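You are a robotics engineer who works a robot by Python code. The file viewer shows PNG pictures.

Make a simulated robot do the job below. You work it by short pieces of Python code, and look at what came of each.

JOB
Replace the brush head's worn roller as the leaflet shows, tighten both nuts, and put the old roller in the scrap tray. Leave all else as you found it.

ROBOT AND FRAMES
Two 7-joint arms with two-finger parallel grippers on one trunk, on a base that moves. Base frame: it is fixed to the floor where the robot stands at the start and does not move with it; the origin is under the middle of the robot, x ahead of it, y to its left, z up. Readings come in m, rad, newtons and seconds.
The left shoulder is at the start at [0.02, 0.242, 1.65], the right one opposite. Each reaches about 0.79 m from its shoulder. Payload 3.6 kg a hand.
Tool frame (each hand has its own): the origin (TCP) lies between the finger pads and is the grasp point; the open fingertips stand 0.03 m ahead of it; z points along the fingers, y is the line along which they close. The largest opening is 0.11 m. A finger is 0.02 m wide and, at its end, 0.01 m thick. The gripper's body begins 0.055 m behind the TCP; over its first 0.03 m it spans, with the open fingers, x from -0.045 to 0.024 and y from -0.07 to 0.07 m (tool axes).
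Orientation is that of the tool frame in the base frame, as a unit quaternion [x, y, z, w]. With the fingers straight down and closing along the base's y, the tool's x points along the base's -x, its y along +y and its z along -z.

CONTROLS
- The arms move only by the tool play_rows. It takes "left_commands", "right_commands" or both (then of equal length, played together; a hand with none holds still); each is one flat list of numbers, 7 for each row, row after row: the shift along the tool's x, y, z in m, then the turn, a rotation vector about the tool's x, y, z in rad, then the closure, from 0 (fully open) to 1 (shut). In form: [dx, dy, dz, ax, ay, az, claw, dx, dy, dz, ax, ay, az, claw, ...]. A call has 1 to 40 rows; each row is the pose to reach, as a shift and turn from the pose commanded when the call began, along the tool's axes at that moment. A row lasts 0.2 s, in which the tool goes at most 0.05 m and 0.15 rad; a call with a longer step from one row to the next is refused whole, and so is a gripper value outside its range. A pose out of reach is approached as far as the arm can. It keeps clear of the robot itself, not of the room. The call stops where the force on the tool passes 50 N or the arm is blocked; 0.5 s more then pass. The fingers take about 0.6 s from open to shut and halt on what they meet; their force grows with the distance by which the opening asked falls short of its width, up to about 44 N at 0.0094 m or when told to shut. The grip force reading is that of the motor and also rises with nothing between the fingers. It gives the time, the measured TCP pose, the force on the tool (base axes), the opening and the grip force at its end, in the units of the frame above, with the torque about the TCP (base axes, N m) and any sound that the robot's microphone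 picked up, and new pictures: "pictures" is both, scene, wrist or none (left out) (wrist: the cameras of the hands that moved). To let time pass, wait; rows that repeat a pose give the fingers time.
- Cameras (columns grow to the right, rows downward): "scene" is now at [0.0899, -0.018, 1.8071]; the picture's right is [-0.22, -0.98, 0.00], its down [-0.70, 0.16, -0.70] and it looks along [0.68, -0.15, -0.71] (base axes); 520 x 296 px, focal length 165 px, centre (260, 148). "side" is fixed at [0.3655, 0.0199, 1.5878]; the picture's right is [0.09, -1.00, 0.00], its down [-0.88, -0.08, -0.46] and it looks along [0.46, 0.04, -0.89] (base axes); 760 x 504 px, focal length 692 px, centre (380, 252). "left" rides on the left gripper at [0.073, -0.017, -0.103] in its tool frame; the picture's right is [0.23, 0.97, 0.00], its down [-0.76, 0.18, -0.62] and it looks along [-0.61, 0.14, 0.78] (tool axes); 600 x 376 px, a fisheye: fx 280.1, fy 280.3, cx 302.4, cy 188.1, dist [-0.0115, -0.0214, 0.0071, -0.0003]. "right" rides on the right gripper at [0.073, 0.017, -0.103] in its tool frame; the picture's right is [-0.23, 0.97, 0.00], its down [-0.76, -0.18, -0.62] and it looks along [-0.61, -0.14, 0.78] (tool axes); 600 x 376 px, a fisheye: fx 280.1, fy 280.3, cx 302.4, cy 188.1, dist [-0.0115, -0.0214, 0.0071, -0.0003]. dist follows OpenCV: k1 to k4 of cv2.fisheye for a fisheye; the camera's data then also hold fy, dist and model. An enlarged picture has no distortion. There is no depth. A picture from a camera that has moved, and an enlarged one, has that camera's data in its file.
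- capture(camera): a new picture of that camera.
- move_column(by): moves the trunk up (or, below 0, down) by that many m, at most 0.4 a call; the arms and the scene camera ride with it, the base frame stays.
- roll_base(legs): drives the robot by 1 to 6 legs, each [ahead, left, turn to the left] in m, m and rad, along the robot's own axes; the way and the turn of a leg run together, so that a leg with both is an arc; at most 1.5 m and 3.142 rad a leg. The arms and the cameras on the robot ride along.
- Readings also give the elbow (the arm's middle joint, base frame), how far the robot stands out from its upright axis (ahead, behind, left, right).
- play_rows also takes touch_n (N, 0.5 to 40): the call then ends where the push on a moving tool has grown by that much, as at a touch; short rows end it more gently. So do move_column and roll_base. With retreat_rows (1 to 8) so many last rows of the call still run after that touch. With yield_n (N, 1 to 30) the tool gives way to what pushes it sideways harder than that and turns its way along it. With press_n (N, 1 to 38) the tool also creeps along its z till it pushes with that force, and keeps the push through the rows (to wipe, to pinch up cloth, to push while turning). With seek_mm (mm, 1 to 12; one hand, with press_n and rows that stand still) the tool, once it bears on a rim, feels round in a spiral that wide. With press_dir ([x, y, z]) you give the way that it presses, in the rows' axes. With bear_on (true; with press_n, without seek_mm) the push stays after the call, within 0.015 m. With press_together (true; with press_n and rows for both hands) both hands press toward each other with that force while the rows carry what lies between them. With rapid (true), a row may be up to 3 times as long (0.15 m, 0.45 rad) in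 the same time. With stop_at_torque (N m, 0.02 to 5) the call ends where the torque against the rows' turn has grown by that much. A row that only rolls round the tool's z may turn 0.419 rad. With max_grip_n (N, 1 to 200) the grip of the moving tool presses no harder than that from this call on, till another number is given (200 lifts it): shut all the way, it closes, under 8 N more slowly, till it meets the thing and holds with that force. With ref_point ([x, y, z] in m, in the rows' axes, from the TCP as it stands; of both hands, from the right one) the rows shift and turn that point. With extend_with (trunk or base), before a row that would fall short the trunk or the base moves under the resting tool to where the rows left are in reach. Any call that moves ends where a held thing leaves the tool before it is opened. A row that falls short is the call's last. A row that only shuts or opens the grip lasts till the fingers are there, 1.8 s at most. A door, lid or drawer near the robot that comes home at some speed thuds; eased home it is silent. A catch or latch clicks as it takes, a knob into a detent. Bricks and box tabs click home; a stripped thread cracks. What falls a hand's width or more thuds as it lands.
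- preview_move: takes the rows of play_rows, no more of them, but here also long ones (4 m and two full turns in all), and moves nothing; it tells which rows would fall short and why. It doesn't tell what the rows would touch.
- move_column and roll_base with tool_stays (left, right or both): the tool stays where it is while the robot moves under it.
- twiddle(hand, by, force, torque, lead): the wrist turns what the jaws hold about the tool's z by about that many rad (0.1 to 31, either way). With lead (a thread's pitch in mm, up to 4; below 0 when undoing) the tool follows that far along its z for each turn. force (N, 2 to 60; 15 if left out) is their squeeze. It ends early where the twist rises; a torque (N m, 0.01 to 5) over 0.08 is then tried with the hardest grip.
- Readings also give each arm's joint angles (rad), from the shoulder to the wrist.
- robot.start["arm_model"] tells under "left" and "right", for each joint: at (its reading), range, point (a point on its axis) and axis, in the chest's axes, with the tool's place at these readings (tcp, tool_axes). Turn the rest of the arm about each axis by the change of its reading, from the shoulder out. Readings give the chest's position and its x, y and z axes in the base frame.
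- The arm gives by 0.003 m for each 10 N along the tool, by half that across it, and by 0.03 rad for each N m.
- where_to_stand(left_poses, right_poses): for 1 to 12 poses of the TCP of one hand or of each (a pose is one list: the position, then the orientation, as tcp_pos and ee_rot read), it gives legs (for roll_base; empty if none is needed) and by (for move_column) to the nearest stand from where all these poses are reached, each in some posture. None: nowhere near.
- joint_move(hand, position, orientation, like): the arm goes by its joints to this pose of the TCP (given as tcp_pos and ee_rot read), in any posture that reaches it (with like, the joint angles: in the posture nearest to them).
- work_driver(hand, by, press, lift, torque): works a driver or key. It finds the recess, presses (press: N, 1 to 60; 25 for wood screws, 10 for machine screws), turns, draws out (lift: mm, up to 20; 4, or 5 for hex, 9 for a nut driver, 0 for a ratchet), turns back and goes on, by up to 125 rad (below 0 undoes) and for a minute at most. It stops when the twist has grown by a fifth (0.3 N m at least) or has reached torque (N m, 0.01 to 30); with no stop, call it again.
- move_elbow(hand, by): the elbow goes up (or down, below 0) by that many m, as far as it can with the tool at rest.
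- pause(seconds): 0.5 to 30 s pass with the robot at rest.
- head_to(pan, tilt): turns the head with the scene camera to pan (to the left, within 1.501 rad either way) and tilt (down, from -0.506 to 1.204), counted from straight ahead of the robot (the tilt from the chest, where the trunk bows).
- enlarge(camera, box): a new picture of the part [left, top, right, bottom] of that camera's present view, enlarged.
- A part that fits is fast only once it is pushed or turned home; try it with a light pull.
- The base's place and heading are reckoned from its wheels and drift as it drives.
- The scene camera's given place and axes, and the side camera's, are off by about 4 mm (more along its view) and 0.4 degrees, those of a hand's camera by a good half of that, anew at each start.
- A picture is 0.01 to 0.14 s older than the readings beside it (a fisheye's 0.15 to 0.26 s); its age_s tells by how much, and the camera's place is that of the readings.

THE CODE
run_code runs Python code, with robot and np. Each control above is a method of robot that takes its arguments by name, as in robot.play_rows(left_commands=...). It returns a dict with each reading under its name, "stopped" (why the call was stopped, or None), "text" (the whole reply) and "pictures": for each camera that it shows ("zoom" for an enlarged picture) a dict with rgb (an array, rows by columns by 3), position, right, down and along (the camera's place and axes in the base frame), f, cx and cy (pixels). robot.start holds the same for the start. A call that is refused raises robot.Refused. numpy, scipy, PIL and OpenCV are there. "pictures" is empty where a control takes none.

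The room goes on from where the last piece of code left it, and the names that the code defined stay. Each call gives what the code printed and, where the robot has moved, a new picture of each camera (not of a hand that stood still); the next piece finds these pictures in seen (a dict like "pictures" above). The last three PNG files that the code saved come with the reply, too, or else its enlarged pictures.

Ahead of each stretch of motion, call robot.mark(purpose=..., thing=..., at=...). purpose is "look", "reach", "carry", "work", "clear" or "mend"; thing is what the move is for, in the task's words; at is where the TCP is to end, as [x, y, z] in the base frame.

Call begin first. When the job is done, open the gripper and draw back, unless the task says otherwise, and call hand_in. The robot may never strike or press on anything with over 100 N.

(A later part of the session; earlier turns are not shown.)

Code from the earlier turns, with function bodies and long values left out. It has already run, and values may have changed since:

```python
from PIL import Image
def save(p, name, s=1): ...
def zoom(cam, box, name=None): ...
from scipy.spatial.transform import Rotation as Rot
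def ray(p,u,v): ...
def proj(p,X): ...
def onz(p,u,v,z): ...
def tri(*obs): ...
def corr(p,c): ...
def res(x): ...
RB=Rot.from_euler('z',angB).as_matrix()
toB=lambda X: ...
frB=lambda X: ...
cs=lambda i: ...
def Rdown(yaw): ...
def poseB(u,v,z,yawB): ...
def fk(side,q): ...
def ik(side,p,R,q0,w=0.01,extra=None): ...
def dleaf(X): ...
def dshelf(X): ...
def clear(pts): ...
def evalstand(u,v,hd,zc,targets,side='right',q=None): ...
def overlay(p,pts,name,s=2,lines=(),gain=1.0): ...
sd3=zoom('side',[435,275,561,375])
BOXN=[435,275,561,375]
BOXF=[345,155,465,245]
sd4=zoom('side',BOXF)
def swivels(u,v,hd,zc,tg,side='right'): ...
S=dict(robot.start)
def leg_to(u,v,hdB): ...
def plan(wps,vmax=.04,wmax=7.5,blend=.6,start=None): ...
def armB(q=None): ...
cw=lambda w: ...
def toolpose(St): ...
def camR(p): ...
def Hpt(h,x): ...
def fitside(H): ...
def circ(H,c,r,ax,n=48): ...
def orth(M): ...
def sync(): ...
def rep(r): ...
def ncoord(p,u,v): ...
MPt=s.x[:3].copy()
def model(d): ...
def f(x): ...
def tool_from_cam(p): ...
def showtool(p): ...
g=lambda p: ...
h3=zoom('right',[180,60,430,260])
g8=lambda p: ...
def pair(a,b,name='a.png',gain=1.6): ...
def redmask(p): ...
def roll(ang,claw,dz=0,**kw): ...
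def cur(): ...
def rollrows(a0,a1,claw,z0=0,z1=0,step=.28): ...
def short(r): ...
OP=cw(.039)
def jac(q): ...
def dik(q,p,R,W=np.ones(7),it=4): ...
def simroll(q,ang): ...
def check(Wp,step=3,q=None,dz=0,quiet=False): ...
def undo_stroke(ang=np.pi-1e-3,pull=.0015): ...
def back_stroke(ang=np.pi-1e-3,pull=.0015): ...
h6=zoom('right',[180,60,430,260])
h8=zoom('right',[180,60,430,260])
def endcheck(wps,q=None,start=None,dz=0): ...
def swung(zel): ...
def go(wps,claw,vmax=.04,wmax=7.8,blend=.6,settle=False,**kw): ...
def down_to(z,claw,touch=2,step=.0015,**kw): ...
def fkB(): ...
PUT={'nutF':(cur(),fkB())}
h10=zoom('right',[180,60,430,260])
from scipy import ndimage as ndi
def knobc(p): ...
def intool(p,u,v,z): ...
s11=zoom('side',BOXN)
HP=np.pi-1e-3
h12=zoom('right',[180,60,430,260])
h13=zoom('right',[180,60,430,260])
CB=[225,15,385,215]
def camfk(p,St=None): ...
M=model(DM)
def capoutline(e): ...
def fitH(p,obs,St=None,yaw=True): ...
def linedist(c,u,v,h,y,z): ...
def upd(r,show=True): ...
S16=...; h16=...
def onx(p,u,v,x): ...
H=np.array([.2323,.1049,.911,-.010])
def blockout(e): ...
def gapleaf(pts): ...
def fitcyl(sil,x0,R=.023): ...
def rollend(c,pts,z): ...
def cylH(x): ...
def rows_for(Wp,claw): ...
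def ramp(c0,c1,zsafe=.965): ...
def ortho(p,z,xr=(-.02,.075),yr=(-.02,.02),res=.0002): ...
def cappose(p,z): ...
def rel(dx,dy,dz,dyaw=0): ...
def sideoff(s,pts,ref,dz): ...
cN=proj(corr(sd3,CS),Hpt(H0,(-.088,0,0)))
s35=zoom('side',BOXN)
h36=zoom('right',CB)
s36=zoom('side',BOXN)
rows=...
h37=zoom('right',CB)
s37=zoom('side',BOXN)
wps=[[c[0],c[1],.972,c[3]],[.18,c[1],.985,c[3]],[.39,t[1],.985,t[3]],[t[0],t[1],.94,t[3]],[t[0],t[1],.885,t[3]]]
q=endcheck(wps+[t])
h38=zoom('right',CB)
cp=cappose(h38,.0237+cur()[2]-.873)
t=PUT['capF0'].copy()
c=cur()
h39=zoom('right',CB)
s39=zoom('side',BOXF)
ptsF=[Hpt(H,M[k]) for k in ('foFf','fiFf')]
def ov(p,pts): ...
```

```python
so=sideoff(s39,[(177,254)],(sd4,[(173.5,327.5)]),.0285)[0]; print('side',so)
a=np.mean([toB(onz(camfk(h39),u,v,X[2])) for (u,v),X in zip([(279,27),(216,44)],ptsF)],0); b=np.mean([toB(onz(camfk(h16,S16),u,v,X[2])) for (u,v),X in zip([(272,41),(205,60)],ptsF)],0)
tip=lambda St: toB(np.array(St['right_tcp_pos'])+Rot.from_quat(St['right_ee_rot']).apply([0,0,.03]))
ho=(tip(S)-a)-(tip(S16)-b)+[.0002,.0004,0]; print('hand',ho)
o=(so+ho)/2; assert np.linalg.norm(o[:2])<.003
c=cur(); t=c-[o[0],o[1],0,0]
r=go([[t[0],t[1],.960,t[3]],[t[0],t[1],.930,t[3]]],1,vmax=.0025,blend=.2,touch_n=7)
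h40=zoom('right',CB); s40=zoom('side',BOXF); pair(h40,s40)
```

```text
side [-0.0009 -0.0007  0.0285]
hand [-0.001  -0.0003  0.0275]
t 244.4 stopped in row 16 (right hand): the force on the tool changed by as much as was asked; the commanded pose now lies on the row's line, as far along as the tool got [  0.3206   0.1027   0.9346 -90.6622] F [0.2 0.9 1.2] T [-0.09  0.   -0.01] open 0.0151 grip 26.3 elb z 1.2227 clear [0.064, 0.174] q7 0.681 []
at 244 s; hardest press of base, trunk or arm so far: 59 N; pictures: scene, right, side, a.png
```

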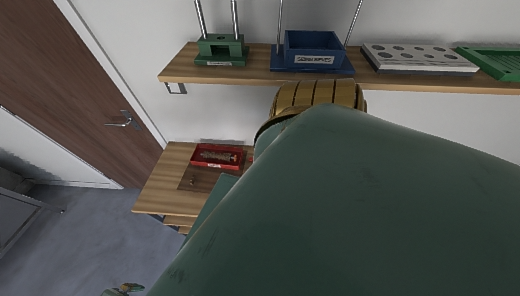

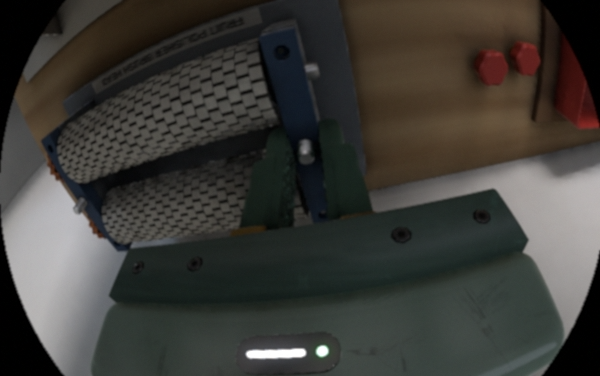

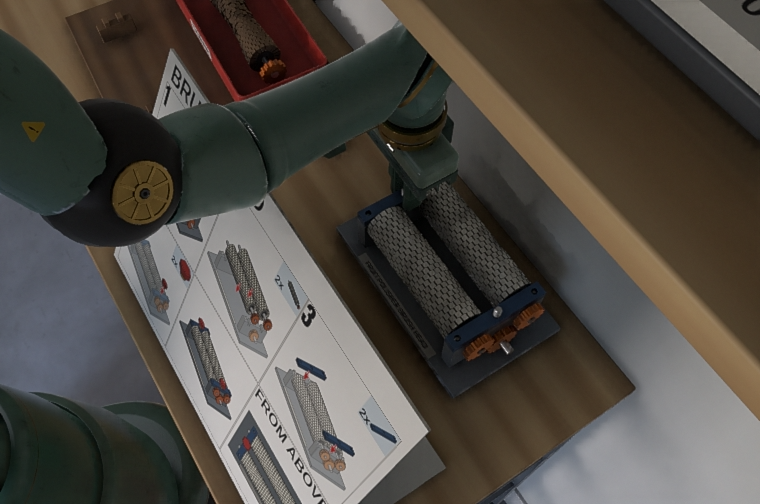

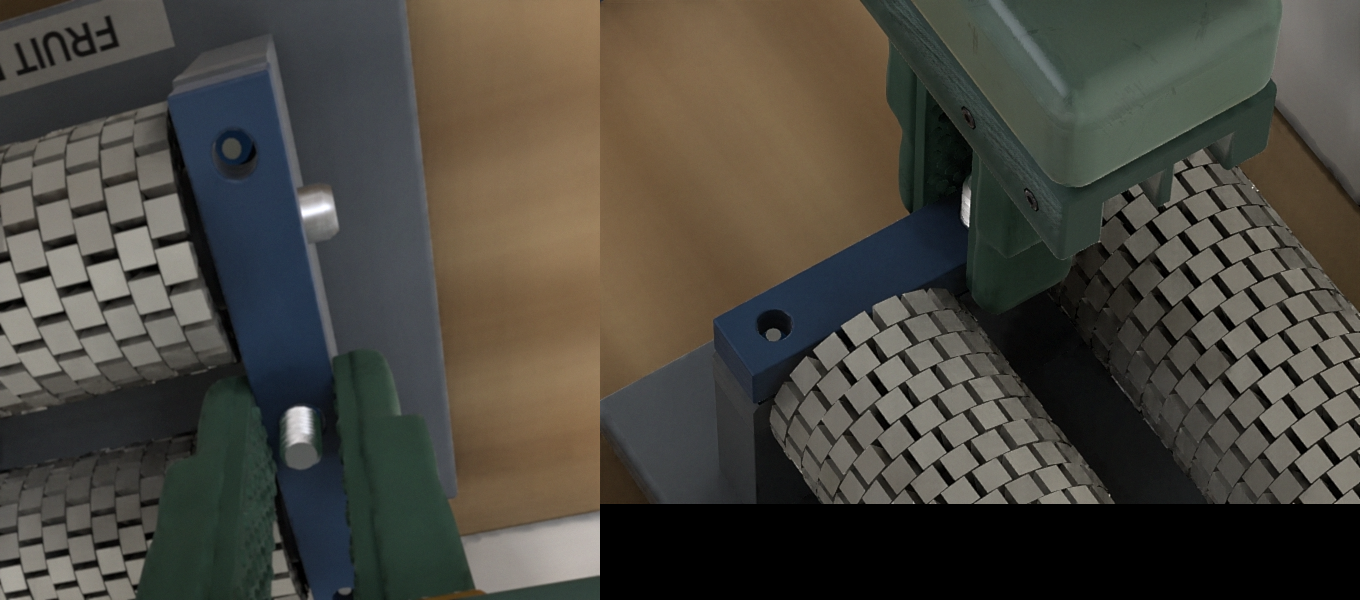

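```python
PUT['capF1']=cur()
robot.mark(purpose='clear',thing='far bearing cap',at=frB([.32,.103,.975]).tolist())
r=short(robot.play_rows(right_commands=[0,0,0,0,0,0,cw(.024)]))
t=PUT['nutN'][0].copy(); t[1]-=.001; t[2]=.8805; robot.mark(purpose='reach',thing='gear-side nut',at=frB(t[:3]).tolist())
c=cur(); wps=[[c[0],c[1],.972,c[3]],[.35,c[1],.988,-75],[.455,t[1],.975,-10],[t[0],t[1],.93,t[3]],t]
q=endcheck(wps); print('gap',gapleaf(armB(q))); assert gapleaf(armB(q))>.012
r=go(wps,ramp(cw(.024),cw(.041)),settle=True,blend=.3)
KB=[180,60,430,260]
h41=zoom('right',KB); s41=zoom('side',BOXF); pair(h41,s41); k=knobc(h41); print(k,intool(h41,k[0],k[1],.0258))
```

```text
t 245.0 None [  0.3207   0.1032   0.9344 -90.6971] F [ 0.2  0.1 -0.8] T [-0.04  0.02 -0.01] open 0.0243 grip 0.0 elb z 1.2276 clear [0.063, 0.174] q7 0.684 []
[ 0.469  0.111  0.881 -1.331] [ 0.1   0.54  0.37  0.65  0.88 -1.21 -0.68] [0.363 0.32  1.241] [0.064, 0.137] 0.588 min clear [0.064 0.137] max reach 0.588 
gap 0.028
t 248.9 None [ 0.4682  0.112   0.8798 -1.3454] F [-0.9  0.2 -0.4] T [-0.03 -0.03  0.01] open 0.0408 grip 0.1 elb z 1.2459 clear [0.065, 0.135] q7 -0.681 []
(np.float64(302.5616081540204), np.float64(284.7164212910532), np.int64(8830)) [-0.0009  0.0001  0.0258]
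at 249 s; hardest press of base, trunk or arm so far: 59 N; pictures: scene, right, side, a.png
```

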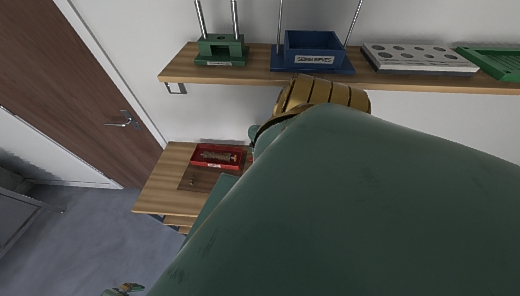

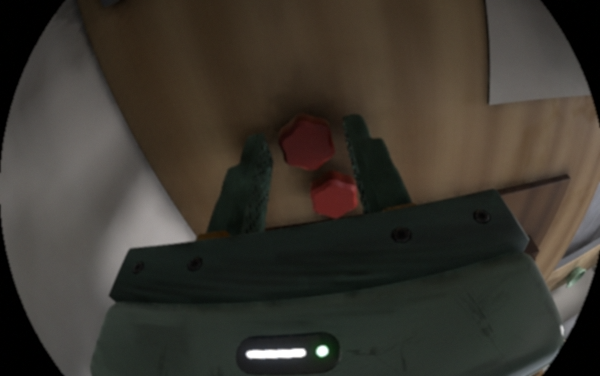

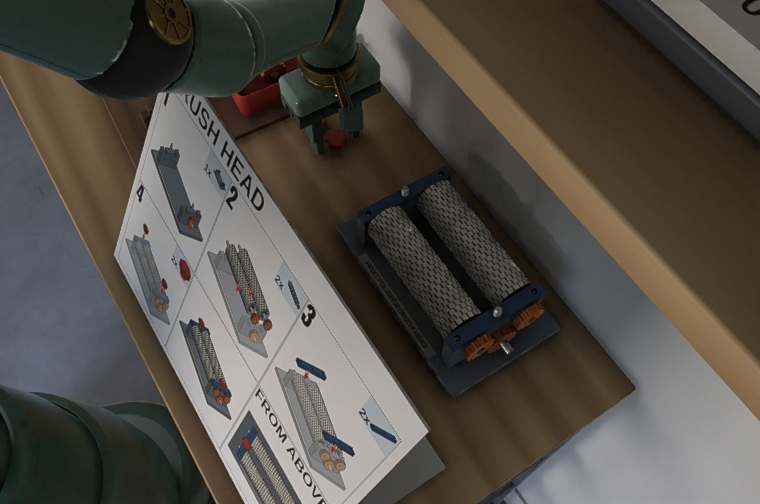

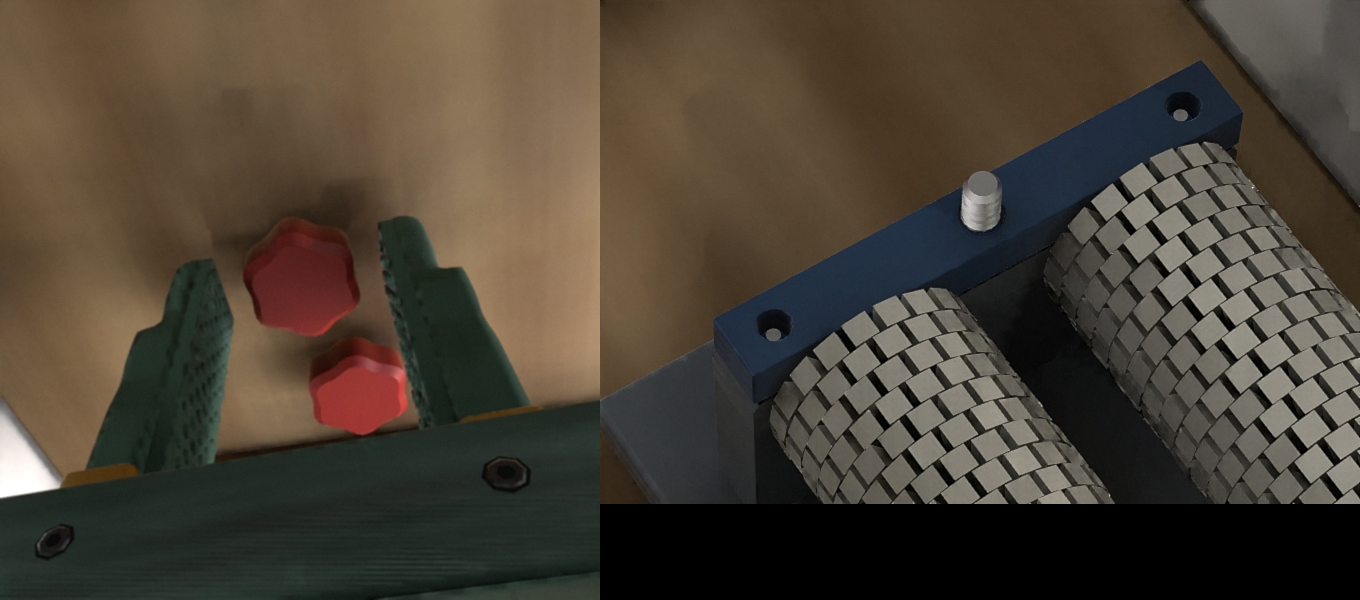

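```python
r=short(robot.play_rows(right_commands=[0,0,0,0,0,0,1],max_grip_n=22))
t=np.array([.1450,.1045,.971,-1.3]); robot.mark(purpose='carry',thing='gear-side nut',at=frB([t[0],t[1],.959]).tolist())
c=cur(); r=go([[c[0],c[1],.96,c[3]],[.43,c[1],.998,c[3]],[.17,t[1],.998,t[3]],[t[0],t[1],.987,t[3]],t],1,blend=.3,settle=True)
h42=zoom('right',KB); S42=dict(S); s42=zoom('side',BOXN)
kp=['hNf','hNb','coNf','coNb','ciNf','ciNb','pNb']
overlay(camfk(h42),[Hpt(H,M[k]) for k in kp],'a.png',gain=1.6); overlay(s42,[],'b.png',s=1,gain=1.8); print(knobc(h42),RB.T@Rot.from_quat(S['right_ee_rot']).apply([0,0,1]))
```

```text
t 249.8 None [ 0.4692  0.1112  0.8803 -1.2557] F [-1.3  1.3  0.3] T [-0.   -0.02 -0.01] open 0.0292 grip 20.7 elb z 1.2417 clear [0.065, 0.136] q7 -0.674 []
t 252.9 None [ 0.1442  0.1041  0.9693 -1.377 ] F [ 0.  -0.1 -0.2] T [ 0.01 -0.04  0.01] open 0.0292 grip 21.2 elb z 1.2858 clear [0.115, 0.145] q7 -1.171 []
(np.float64(300.58766643988724), np.float64(279.2527456506949), np.int64(10289)) [ 0.0062  0.0059 -1.    ]
at 253 s; hardest press of base, trunk or arm so far: 59 N; pictures: scene, right, side, a.png, b.png
```

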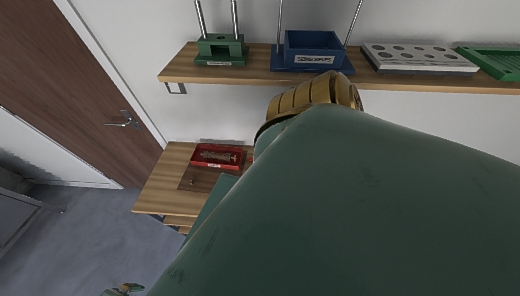

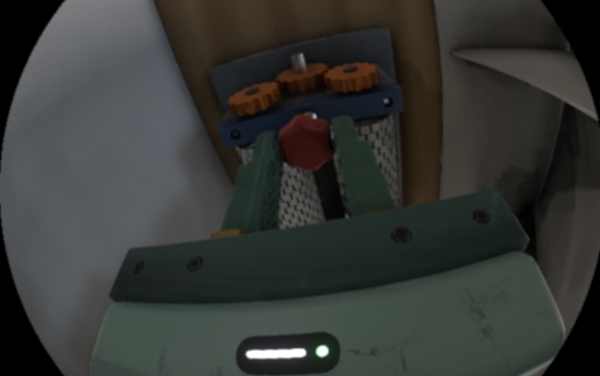

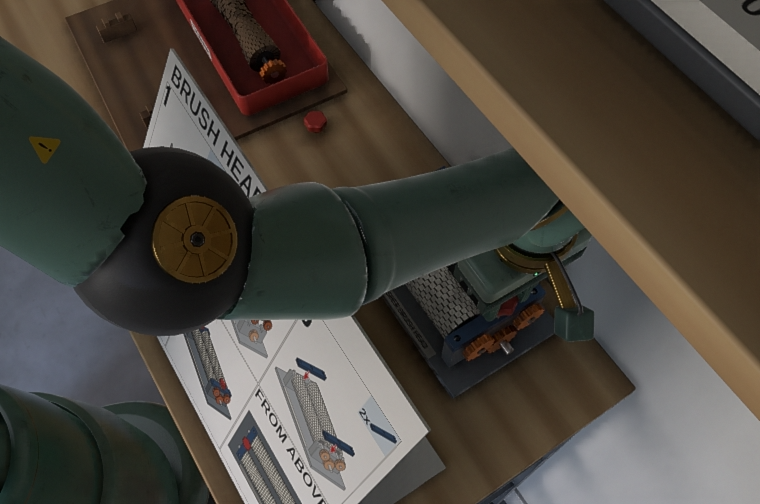

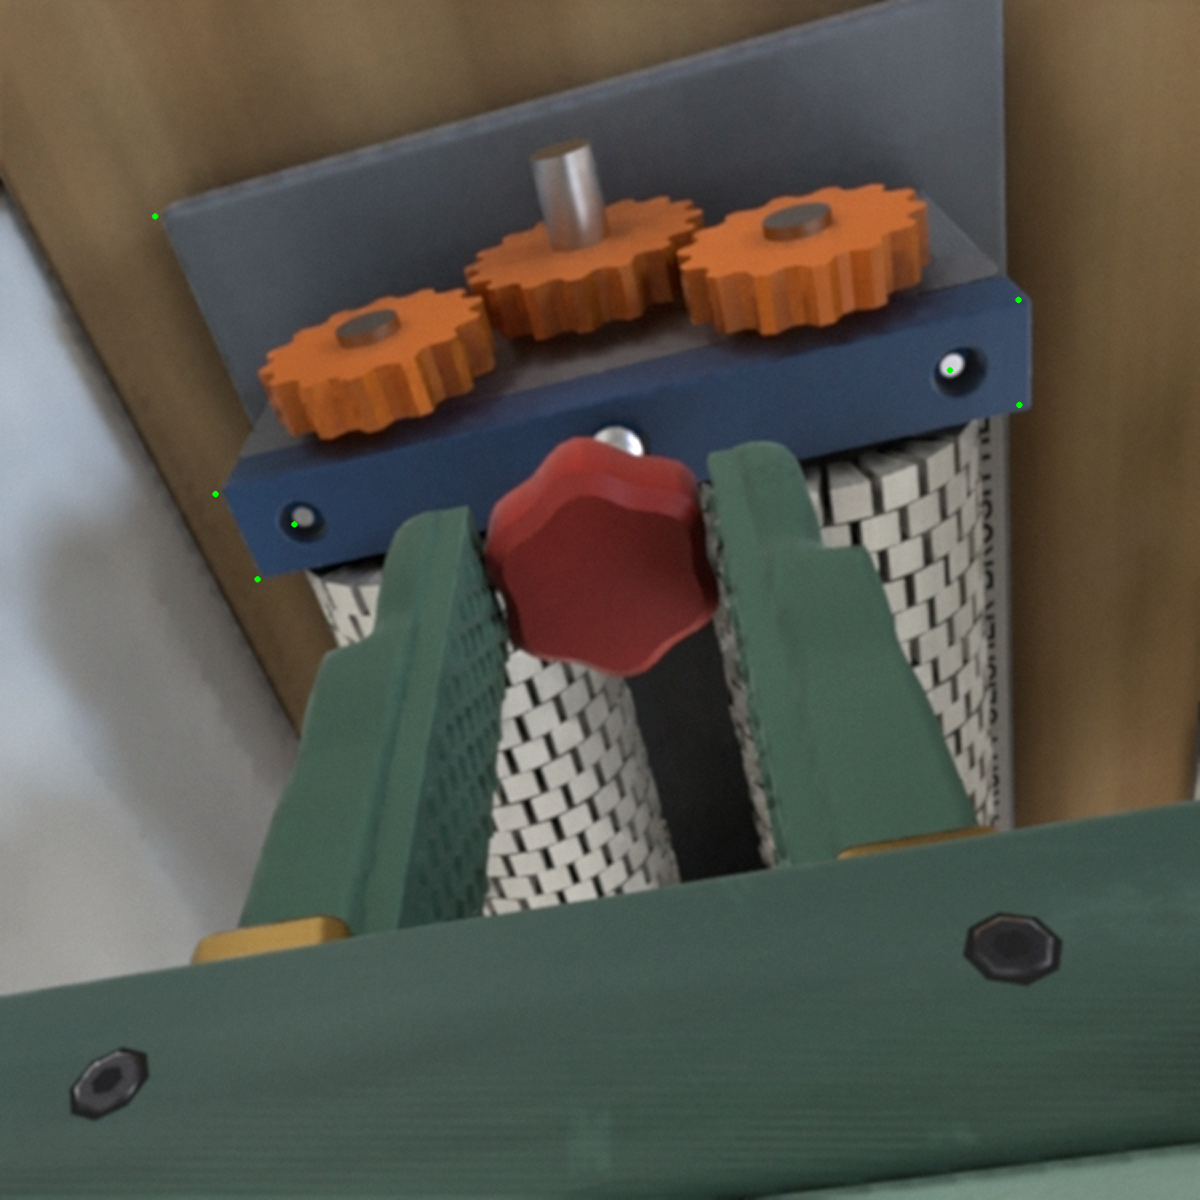

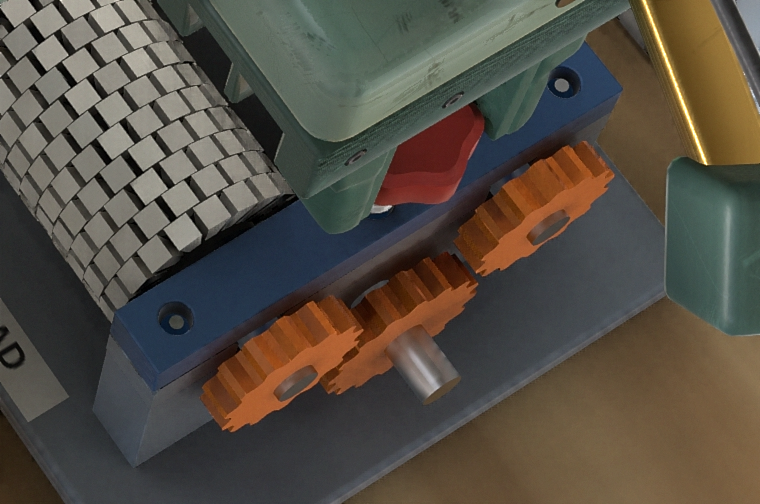

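```python
def pintip(p,u,v,r=9):
    u=int(u);v=int(v); a=p['rgb'][v-r:v+r+1,u-r:u+r+1].astype(float)[...,0]; a=ndi.gaussian_filter(a,.7); m=a>(a.max()*.6+np.median(a)*.4); y,x=np.nonzero(m); return u-r+x.mean()+.5,v-r+y.mean()+.5
def studtool(p,a,b):
    a=pintip(p,*a); b=pintip(p,*b); A=intool(p,*a,.05); B=intool(p,*b,.05); k=.1/np.linalg.norm(A-B)
    return MPt+((A+B)/2-MPt)*k
for n,p,a,b in (('h12',h12,(139,276),(478,200)),('h13',h13,(149,250),(461,176)),('h6',h6,(145,286),(474,187)),('h8',h8,(151,249),(454,178)),('h42',h42,(151,258),(476,182))):
    k=knobc(p); print(n,studtool(p,a,b),intool(p,k[0],k[1],.0258))
```

```text
h12 [-0.0005  0.0002  0.0507] [0.0006 0.     0.0258]
h13 [-0.0005 -0.0004  0.0687] [0.0006 0.0001 0.0258]
h6 [-0.0007 -0.0002  0.0518] [0.0017 0.0001 0.0258]
h8 [-0.0024 -0.0016  0.0736] [0.0018 0.0001 0.0258]
h42 [0.     0.0021 0.0606] [ 0.0008 -0.      0.0258]
at 253 s; hardest press of base, trunk or arm so far: 59 N; pictures: none, as the robot has not moved
```

```python
t=rel(.0003,.0021,.0606); c=cur()
r=go([[t[0],t[1],c[2]-.001,c[3]],[t[0],t[1],.955,c[3]]],1,vmax=.002,blend=.2,touch_n=4)
h43=zoom('right',KB); s43=zoom('side',BOXN); pair(h43,s43); print(studtool(h43,(139,278),(480,203)),knobc(h43))
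```

```text
t 255.2 stopped in row 9 (right hand): the force on the tool changed by as much as was asked; the commanded pose now lies on the row's line, as far along as the tool got [ 0.1438  0.1059  0.9592 -1.2585] F [-0.5  0.9 -2.4] T [ 0.01  0.   -0.01] open 0.0292 grip 20.5 elb z 1.2821 clear [0.108, 0.146] q7 -1.194 []
[-0.001   0.      0.0501] (np.float64(300.728574182975), np.float64(278.45353321122144), np.int64(10373))
at 255 s; hardest press of base, trunk or arm so far: 59 N; pictures: scene, right, side, a.png
```

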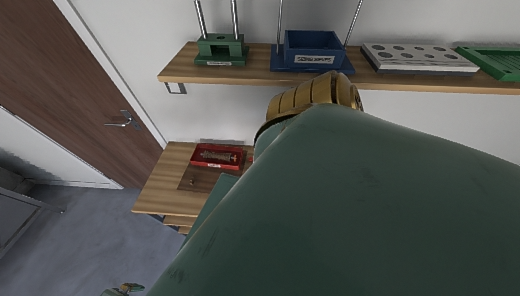

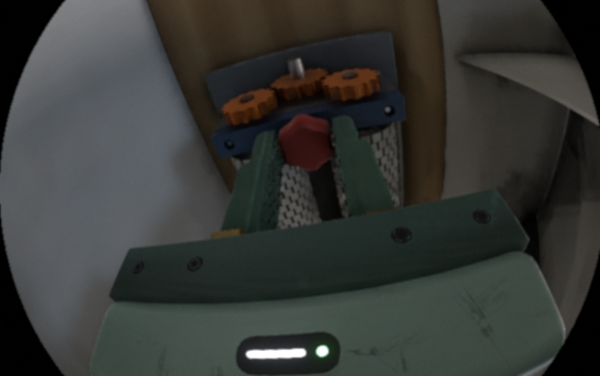

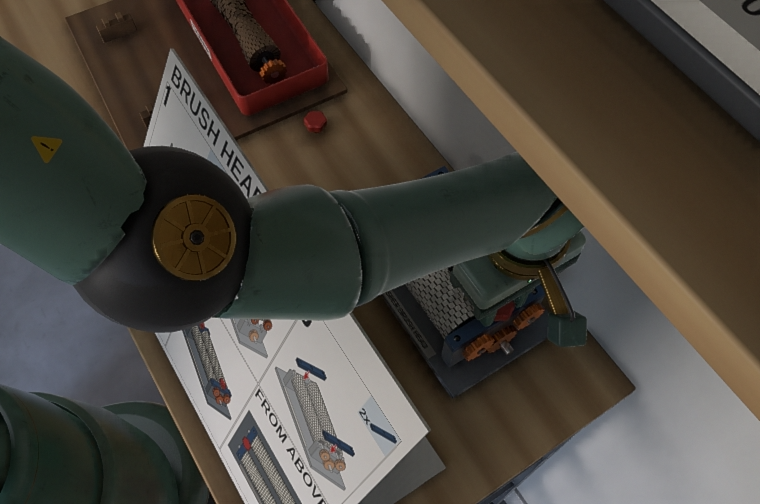

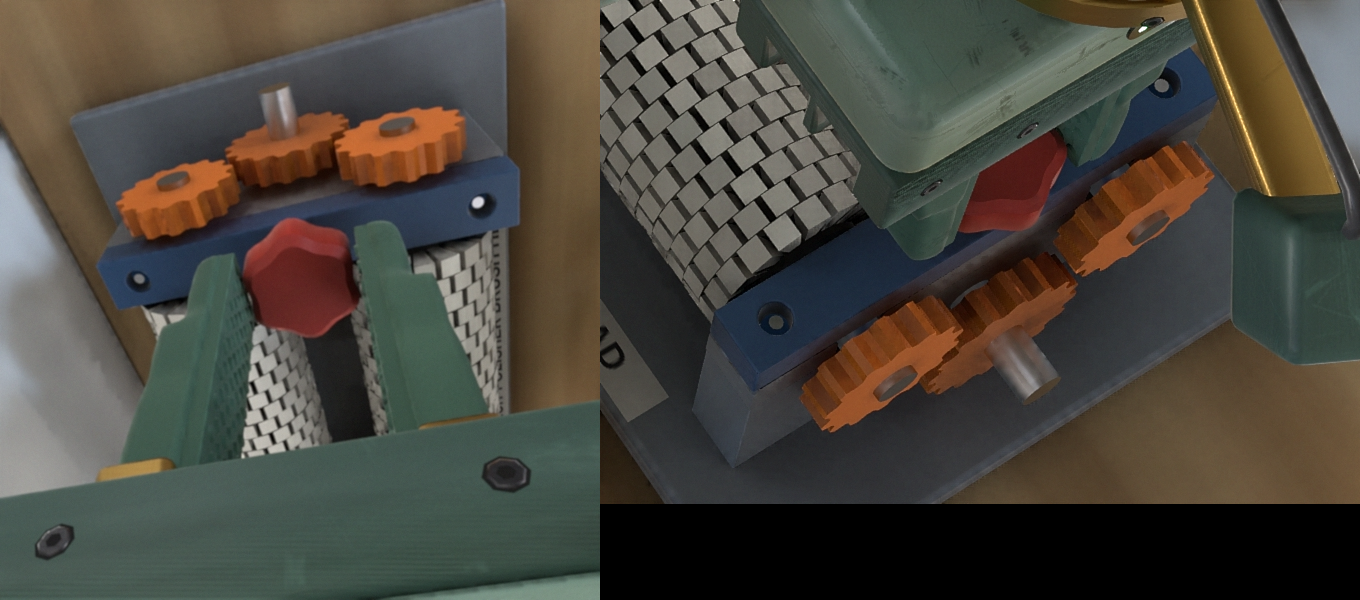

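```python
robot.mark(purpose='work',thing='gear-side nut',at=frB([.144,.106,.954]).tolist())
def do_stroke(first=False,extra=0,tq=.3):
    rows=([] if first else [0,0,0,0,0,0,1])+rollrows(0,HP,1,extra,extra+.000625,step=.30)
    return short(robot.play_rows(right_commands=rows,stop_at_torque=tq))
def ret_stroke(dz=0):
    return short(robot.play_rows(right_commands=[0,0,0,0,0,0,OP]+rollrows(0,-HP,OP,0,dz,step=.40)))
def lowedge(s,cols=(385,400,415),lo=150,hi=270):
    m=redmask(s); return [int(np.where(m[lo:hi,c])[0].max())+lo for c in cols]
print(lowedge(s43,hi=250),lowedge(s11,hi=250))
r=do_stroke(True,extra=.0012); turns=.5
for k in range(2):
    if r['stopped']: break
    r=ret_stroke(-.0005 if k==0 else 0); print(lowedge(zoom('side',BOXN),hi=250))
    r=do_stroke(); turns+=.5
h44=zoom('right',KB); s44=zoom('side',BOXN); pair(h44,s44); print(turns,lowedge(s44,hi=250))
```

```text
[228, 228, 229] [236, 237, 237]
t 257.8 None [   0.1442    0.1056    0.9593 -181.3884] F [-0.8 -3.4  2. ] T [-0.04  0.    0.05] open 0.0292 grip 20.7 elb z 1.2496 clear [0.089, 0.162] q7 1.831 []
t 260.5 None [ 0.1442  0.1063  0.9589 -1.2832] F [ 0.4 -0.2 -0.1] T [0.01 0.02 0.01] open 0.0391 grip 0.0 elb z 1.2854 clear [0.11, 0.143] q7 -1.19 []
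[229, 229, 230]
t 263.9 None [   0.1438    0.1062    0.9577 -181.3817] F [-1.3 -2.8 -0.6] T [-0.02  0.02  0.06] open 0.0291 grip 19.1 elb z 1.2548 clear [0.088, 0.162] q7 1.827 []
t 266.4 None [ 0.1433  0.1064  0.9579 -0.9857] F [-0.2 -1.2  0.1] T [ 0.04 -0.03  0.03] open 0.0392 grip 0.1 elb z 1.2859 clear [0.109, 0.143] q7 -1.196 []
[231, 230, 231]
t 269.6 None [   0.1439    0.1053    0.9577 -181.4323] F [-0.1 -2.9 -0.1] T [-0.04  0.    0.02] open 0.0292 grip 20.0 elb z 1.2502 clear [0.089, 0.162] q7 1.833 []
1.5 [232, 232, 232]
at 270 s; hardest press of base, trunk or arm so far: 59 N; pictures: scene, right, side, a.png
```

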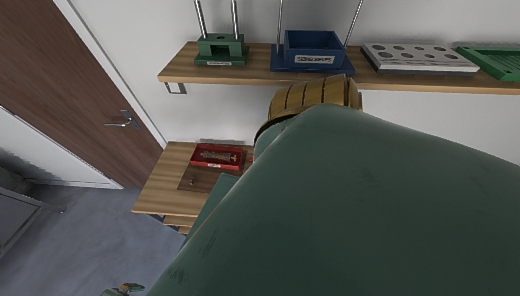

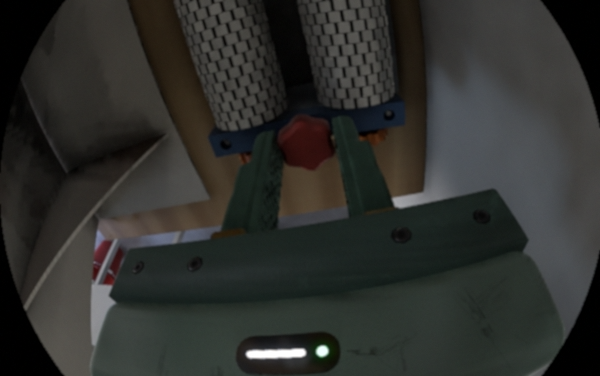

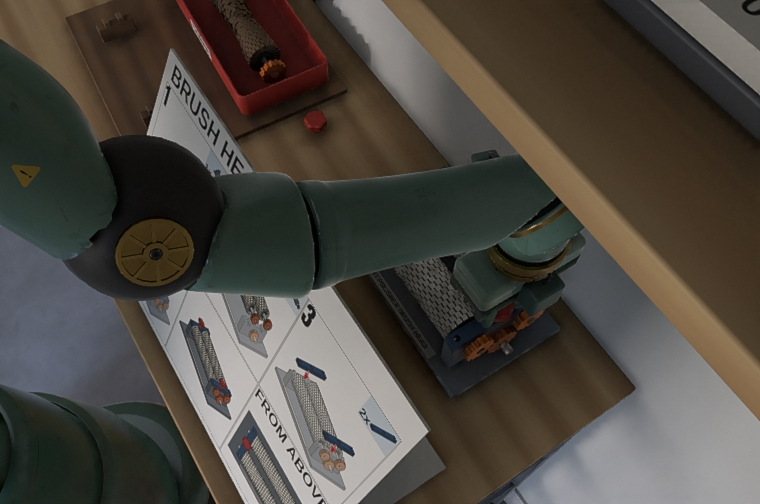

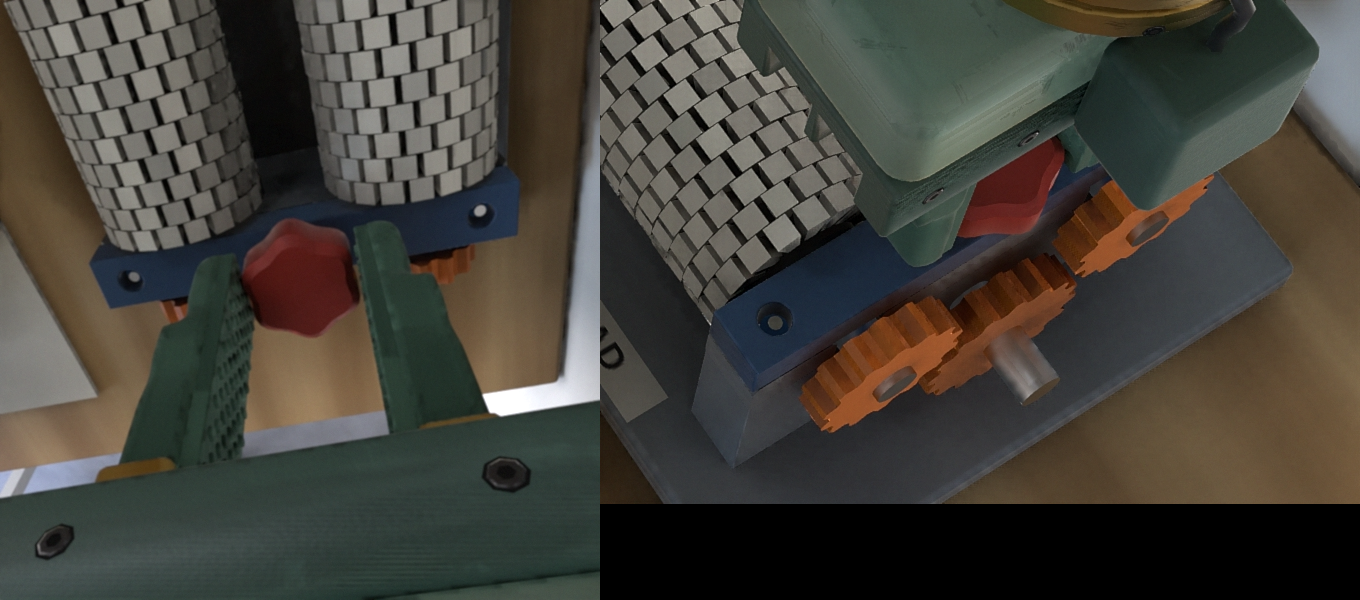

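```python
def ret_stroke(dz=0,dB=(0,0)):
    d=Rot.from_quat(S['right_ee_rot']).inv().apply(RB@[dB[0],dB[1],0]); rows=np.array(rollrows(0,-HP,OP,0,dz,step=.40)).reshape(-1,7); rows[:,:2]+=d[:2]
    return short(robot.play_rows(right_commands=[0,0,0,0,0,0,OP]+rows.ravel().tolist()))
for k in range(6):
    r=ret_stroke(0,(0,-.0005) if k==0 else (0,0)); print(lowedge(zoom('side',BOXN),hi=250))
    if r['stopped']: break
    r=do_stroke(); turns+=.5
    if r['stopped'] or abs(S['right_torque'][2])>.15: break
h45=zoom('right',KB); s45=zoom('side',BOXN); pair(h45,s45); print(turns,lowedge(s45,hi=250)); print([l for l in r['text'].split('\n') if not l.startswith(('left_','right_','chest','robot','stands','head','trunk'))])
```

```text
t 272.4 None [ 0.1433  0.1062  0.9576 -1.1255] F [ 0.4 -0.6  0.3] T [-0.01 -0.01  0.  ] open 0.0393 grip 0.0 elb z 1.2845 clear [0.109, 0.144] q7 -1.201 []
[232, 232, 232]
t 275.6 None [   0.1436    0.1055    0.9585 -181.3604] F [-0.2  0.5  1. ] T [-0.02 -0.05  0.06] open 0.0291 grip 20.2 elb z 1.2568 clear [0.092, 0.159] q7 1.829 []
t 278.1 None [ 0.1447  0.1053  0.9576 -0.9463] F [ 0.7 -0.8 -0.6] T [-0.03 -0.02  0.02] open 0.0392 grip 0.0 elb z 1.2848 clear [0.109, 0.143] q7 -1.206 []
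[233, 233, 233]
t 281.6 None [   0.1442    0.1068    0.956  -181.435 ] F [ 3.6 -1.3  0.8] T [-0.02 -0.05  0.03] open 0.0293 grip 19.0 elb z 1.2539 clear [0.089, 0.162] q7 1.836 []
t 284.3 None [ 0.1438  0.1068  0.9563 -1.1199] F [0.8 0.4 0.9] T [-0.01  0.02 -0.02] open 0.0391 grip 0.1 elb z 1.2861 clear [0.108, 0.144] q7 -1.208 []
[235, 234, 234]
t 287.6 None [   0.144     0.1069    0.9552 -181.306 ] F [-0.6 -1.1  1. ] T [ 0.03 -0.02  0.05] open 0.0291 grip 18.9 elb z 1.2558 clear [0.089, 0.161] q7 1.831 []
t 290.1 None [ 0.1446  0.1038  0.9555 -0.9733] F [-0.6 -0.8 -0.1] T [-0.02  0.02  0.03] open 0.0394 grip 0.0 elb z 1.2851 clear [0.109, 0.142] q7 -1.211 []
[236, 235, 235]
t 293.7 None [   0.1445    0.1046    0.9551 -181.2377] F [0.1 1.1 1.1] T [ 0.04 -0.    0.03] open 0.0292 grip 19.7 elb z 1.2548 clear [0.09, 0.159] q7 1.833 []
t 296.2 None [ 0.1441  0.1041  0.9552 -0.8406] F [ 0.4 -0.3  0.2] T [-0.02  0.   -0.02] open 0.0393 grip 0.1 elb z 1.2883 clear [0.11, 0.139] q7 -1.211 []
[237, 236, 236]
t 299.5 None [   0.1454    0.1046    0.9538 -181.3398] F [-0.  -0.5  1.6] T [-0.01 -0.    0.08] open 0.0292 grip 19.8 elb z 1.2544 clear [0.09, 0.158] q7 1.836 []
t 302.1 None [ 0.1448  0.1043  0.9542 -0.846 ] F [ 0.5 -0.5  0.1] T [-0.01  0.02  0.01] open 0.0391 grip 0.0 elb z 1.29 clear [0.11, 0.139] q7 -1.21 []
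[238, 237, 237]
t 303.9 stopped in row 5 (right hand): the torque grew by the amount asked; the commanded pose is now the measured one [  0.1452   0.106    0.9549 -40.3105] F [0.3 0.8 0.6] T [ 0.03  0.04 -0.24] open 0.0287 grip 17.6 elb z 1.2826 clear [0.106, 0.145] q7 -0.532 []
Traceback (most recent call last):
  File "code78", line 10, in <module>
    h45=zoom('right',KB); s45=zoom('side',BOXN); pair(h45,s45); print(turns,lowedge(s45,hi=250)); print([l for l in r['text'].split('\n') if not l.startswith(('left_','right_','chest','robot','stands','head','trunk'))])
                                                                            ~~~~~~~^^^^^^^^^^^^
  File "code77", line 9, in lowedge
    m=redmask(s); return [int(np.where(m[lo:hi,c])[0].max())+lo for c in cols]
                              ~~~~~~~~~~~~~~~~~~~~~~~~~~~^^
ValueError: zero-size array to reduction operation maximum which has no identity
at 304 s; hardest press of base, trunk or arm so far: 59 N; pictures: scene, right, side, a.png
```

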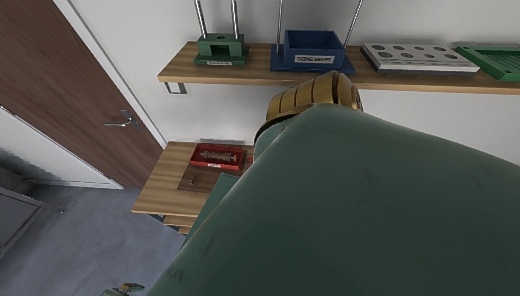

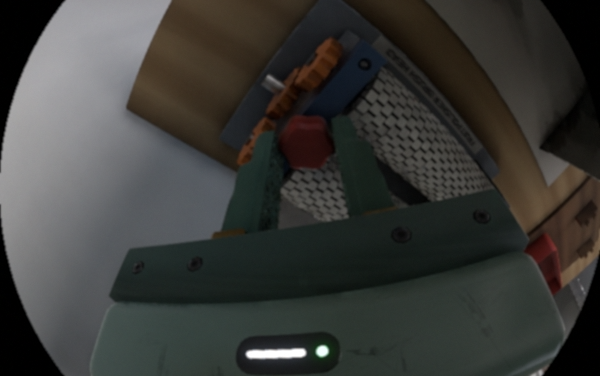

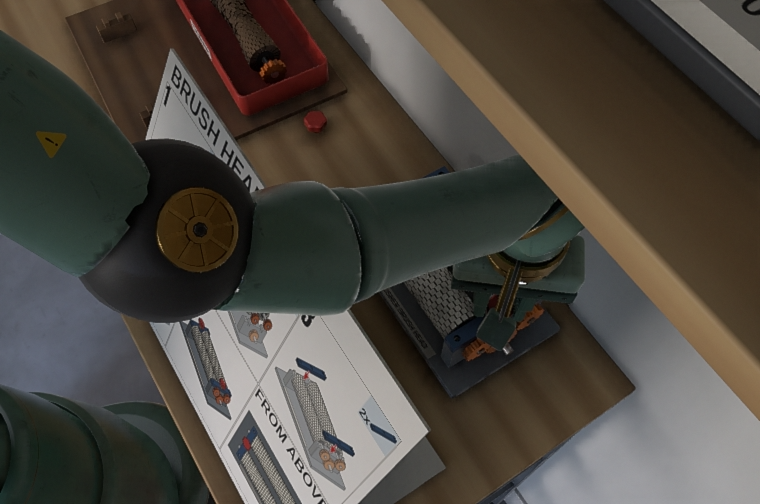

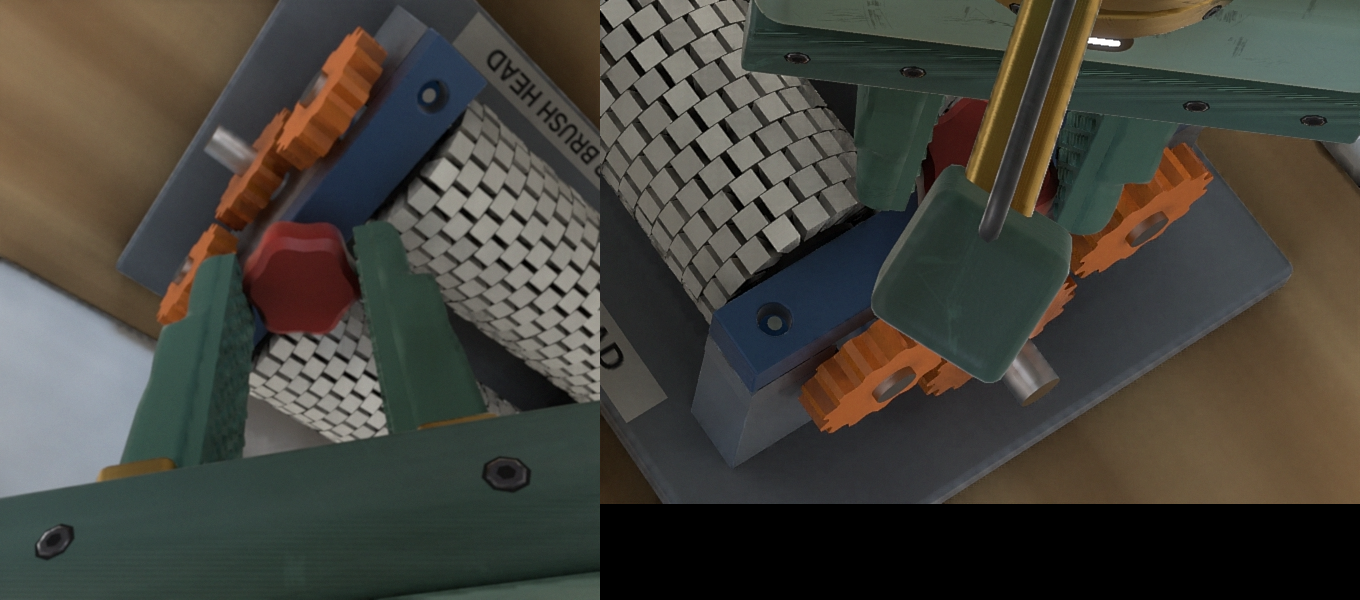

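```python
def knobang(p):
    im,xs,ys=ortho(p,.0225,xr=(-.02,.02),yr=(-.02,.02),res=.0001); a=im.astype(float); m=(a[...,0]>1.45*a[...,1])&(a[...,1]<1.3*a[...,2]+2); m=ndi.binary_fill_holes(ndi.binary_opening(m,iterations=2))
    th=np.radians(np.arange(105,256,2.)); rr=[]
    for t_ in th:
        r_=np.arange(.008,.0195,.0001); v=m[np.round((.02-r_*np.cos(t_))/.0001).astype(int),np.round((r_*np.sin(t_)+.02)/.0001).astype(int)]; rr.append(r_[np.argmin(v)])
    A=np.stack([np.ones_like(th),np.cos(th),np.sin(th),np.cos(6*th),np.sin(6*th)],1); k=np.linalg.lstsq(A,np.array(rr),rcond=None)[0]
    return np.degrees(np.arctan2(k[4],k[3]))/6
def worldang(p,yaw): return round((yaw+180-knobang(p))%60,1)
print('start',worldang(h10,-181.3),worldang(h3,-151.0),'now',worldang(h45,cur()[3]))
r=short(robot.play_rows(right_commands=[0,0,0,0,0,0,1]+rollrows(0,.2,1,step=.04),max_grip_n=200,stop_at_torque=1.1))
h46=zoom('right',KB); s46=zoom('side',BOXN); pair(h46,s46); print(worldang(h46,cur()[3])); print([l for l in r['text'].split('\n') if not l.startswith(('left_','right_','chest','robot','stands','head','trunk'))])
```

```text
start 33.6 32.4 now 35.9
t 306.2 None [  0.1453   0.105    0.9551 -50.31  ] F [ 1.4  1.3 -0.5] T [-0.04 -0.01  0.51] open 0.0282 grip 42.5 elb z 1.279 clear [0.106, 0.145] q7 -0.365 []
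30.0
['t: 306.2', "right joints allow a turn about the tool's z of: [4.189, -2.618]", 'hardest press of base, trunk or arm so far: 59 N', 'stops so far: 1']
at 306 s; hardest press of base, trunk or arm so far: 59 N; pictures: scene, right, side, a.png
```

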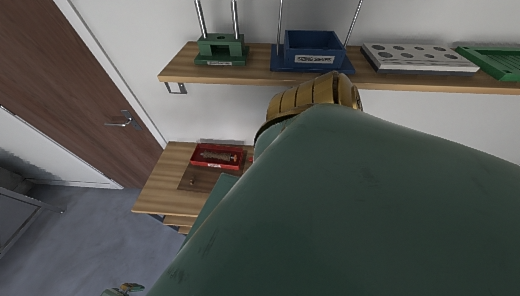

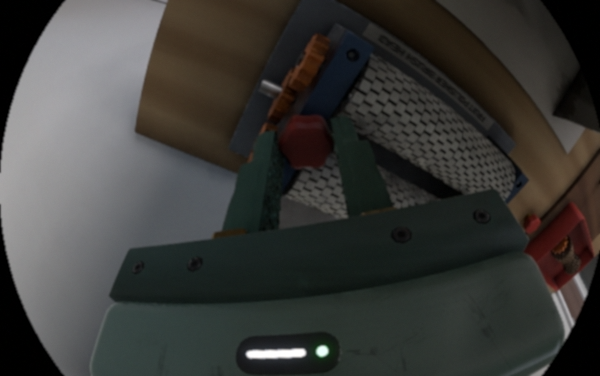

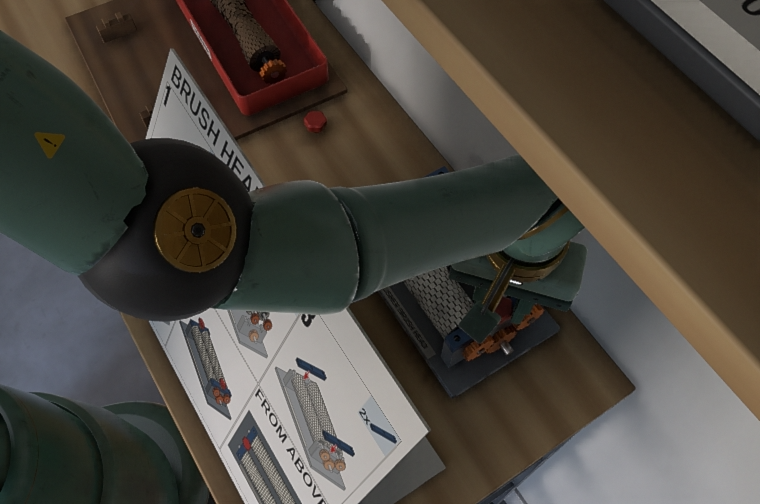

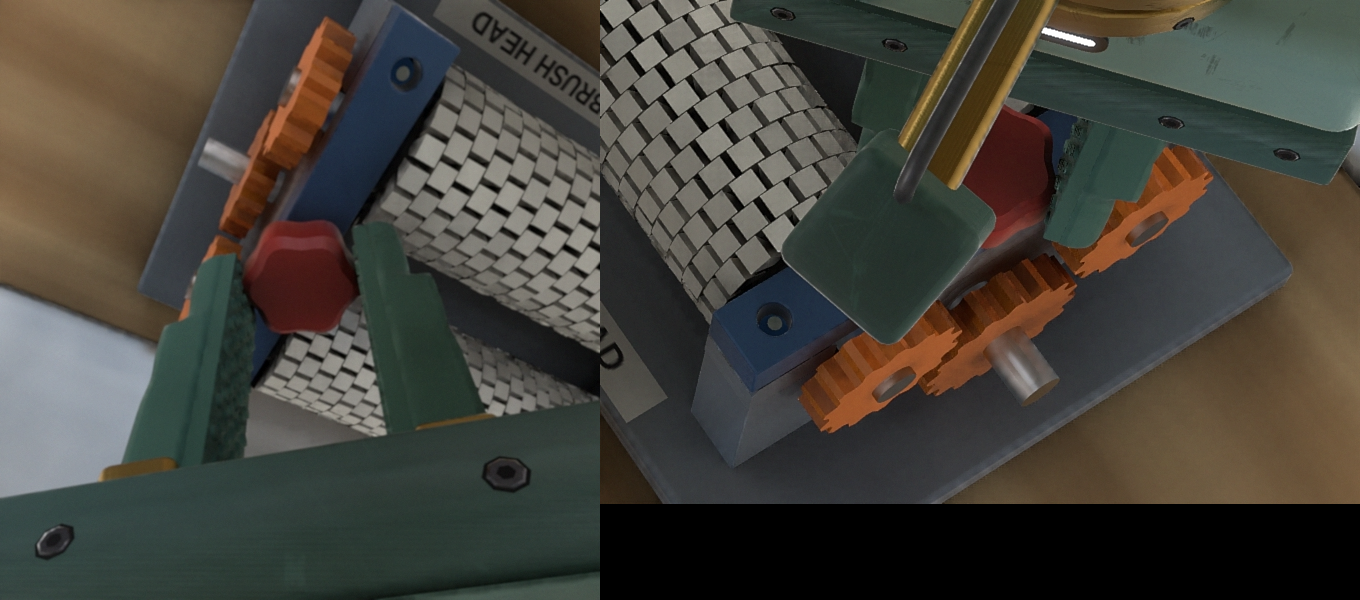

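```python
r=short(robot.play_rows(right_commands=rollrows(0,.16,1,step=.04),stop_at_torque=.6))
h47=zoom('right',KB); s47=zoom('side',BOXN); pair(h47,s47); print(worldang(h47,cur()[3])); print([l for l in r['text'].split('\n') if not l.startswith(('left_','right_','chest','robot','stands','head','trunk'))])
```

```text
t 307.3 None [  0.1431   0.1055   0.9541 -59.1679] F [-1.5 -2.6  0.7] T [-0.07  0.01  0.61] open 0.0283 grip 43.2 elb z 1.2769 clear [0.104, 0.147] q7 -0.208 []
21.8
['t: 307.3', "right joints allow a turn about the tool's z of: [4.014, -2.793]", 'hardest press of base, trunk or arm so far: 59 N', 'stops so far: 1']
at 307 s; hardest press of base, trunk or arm so far: 59 N; pictures: scene, right, side, a.png
```

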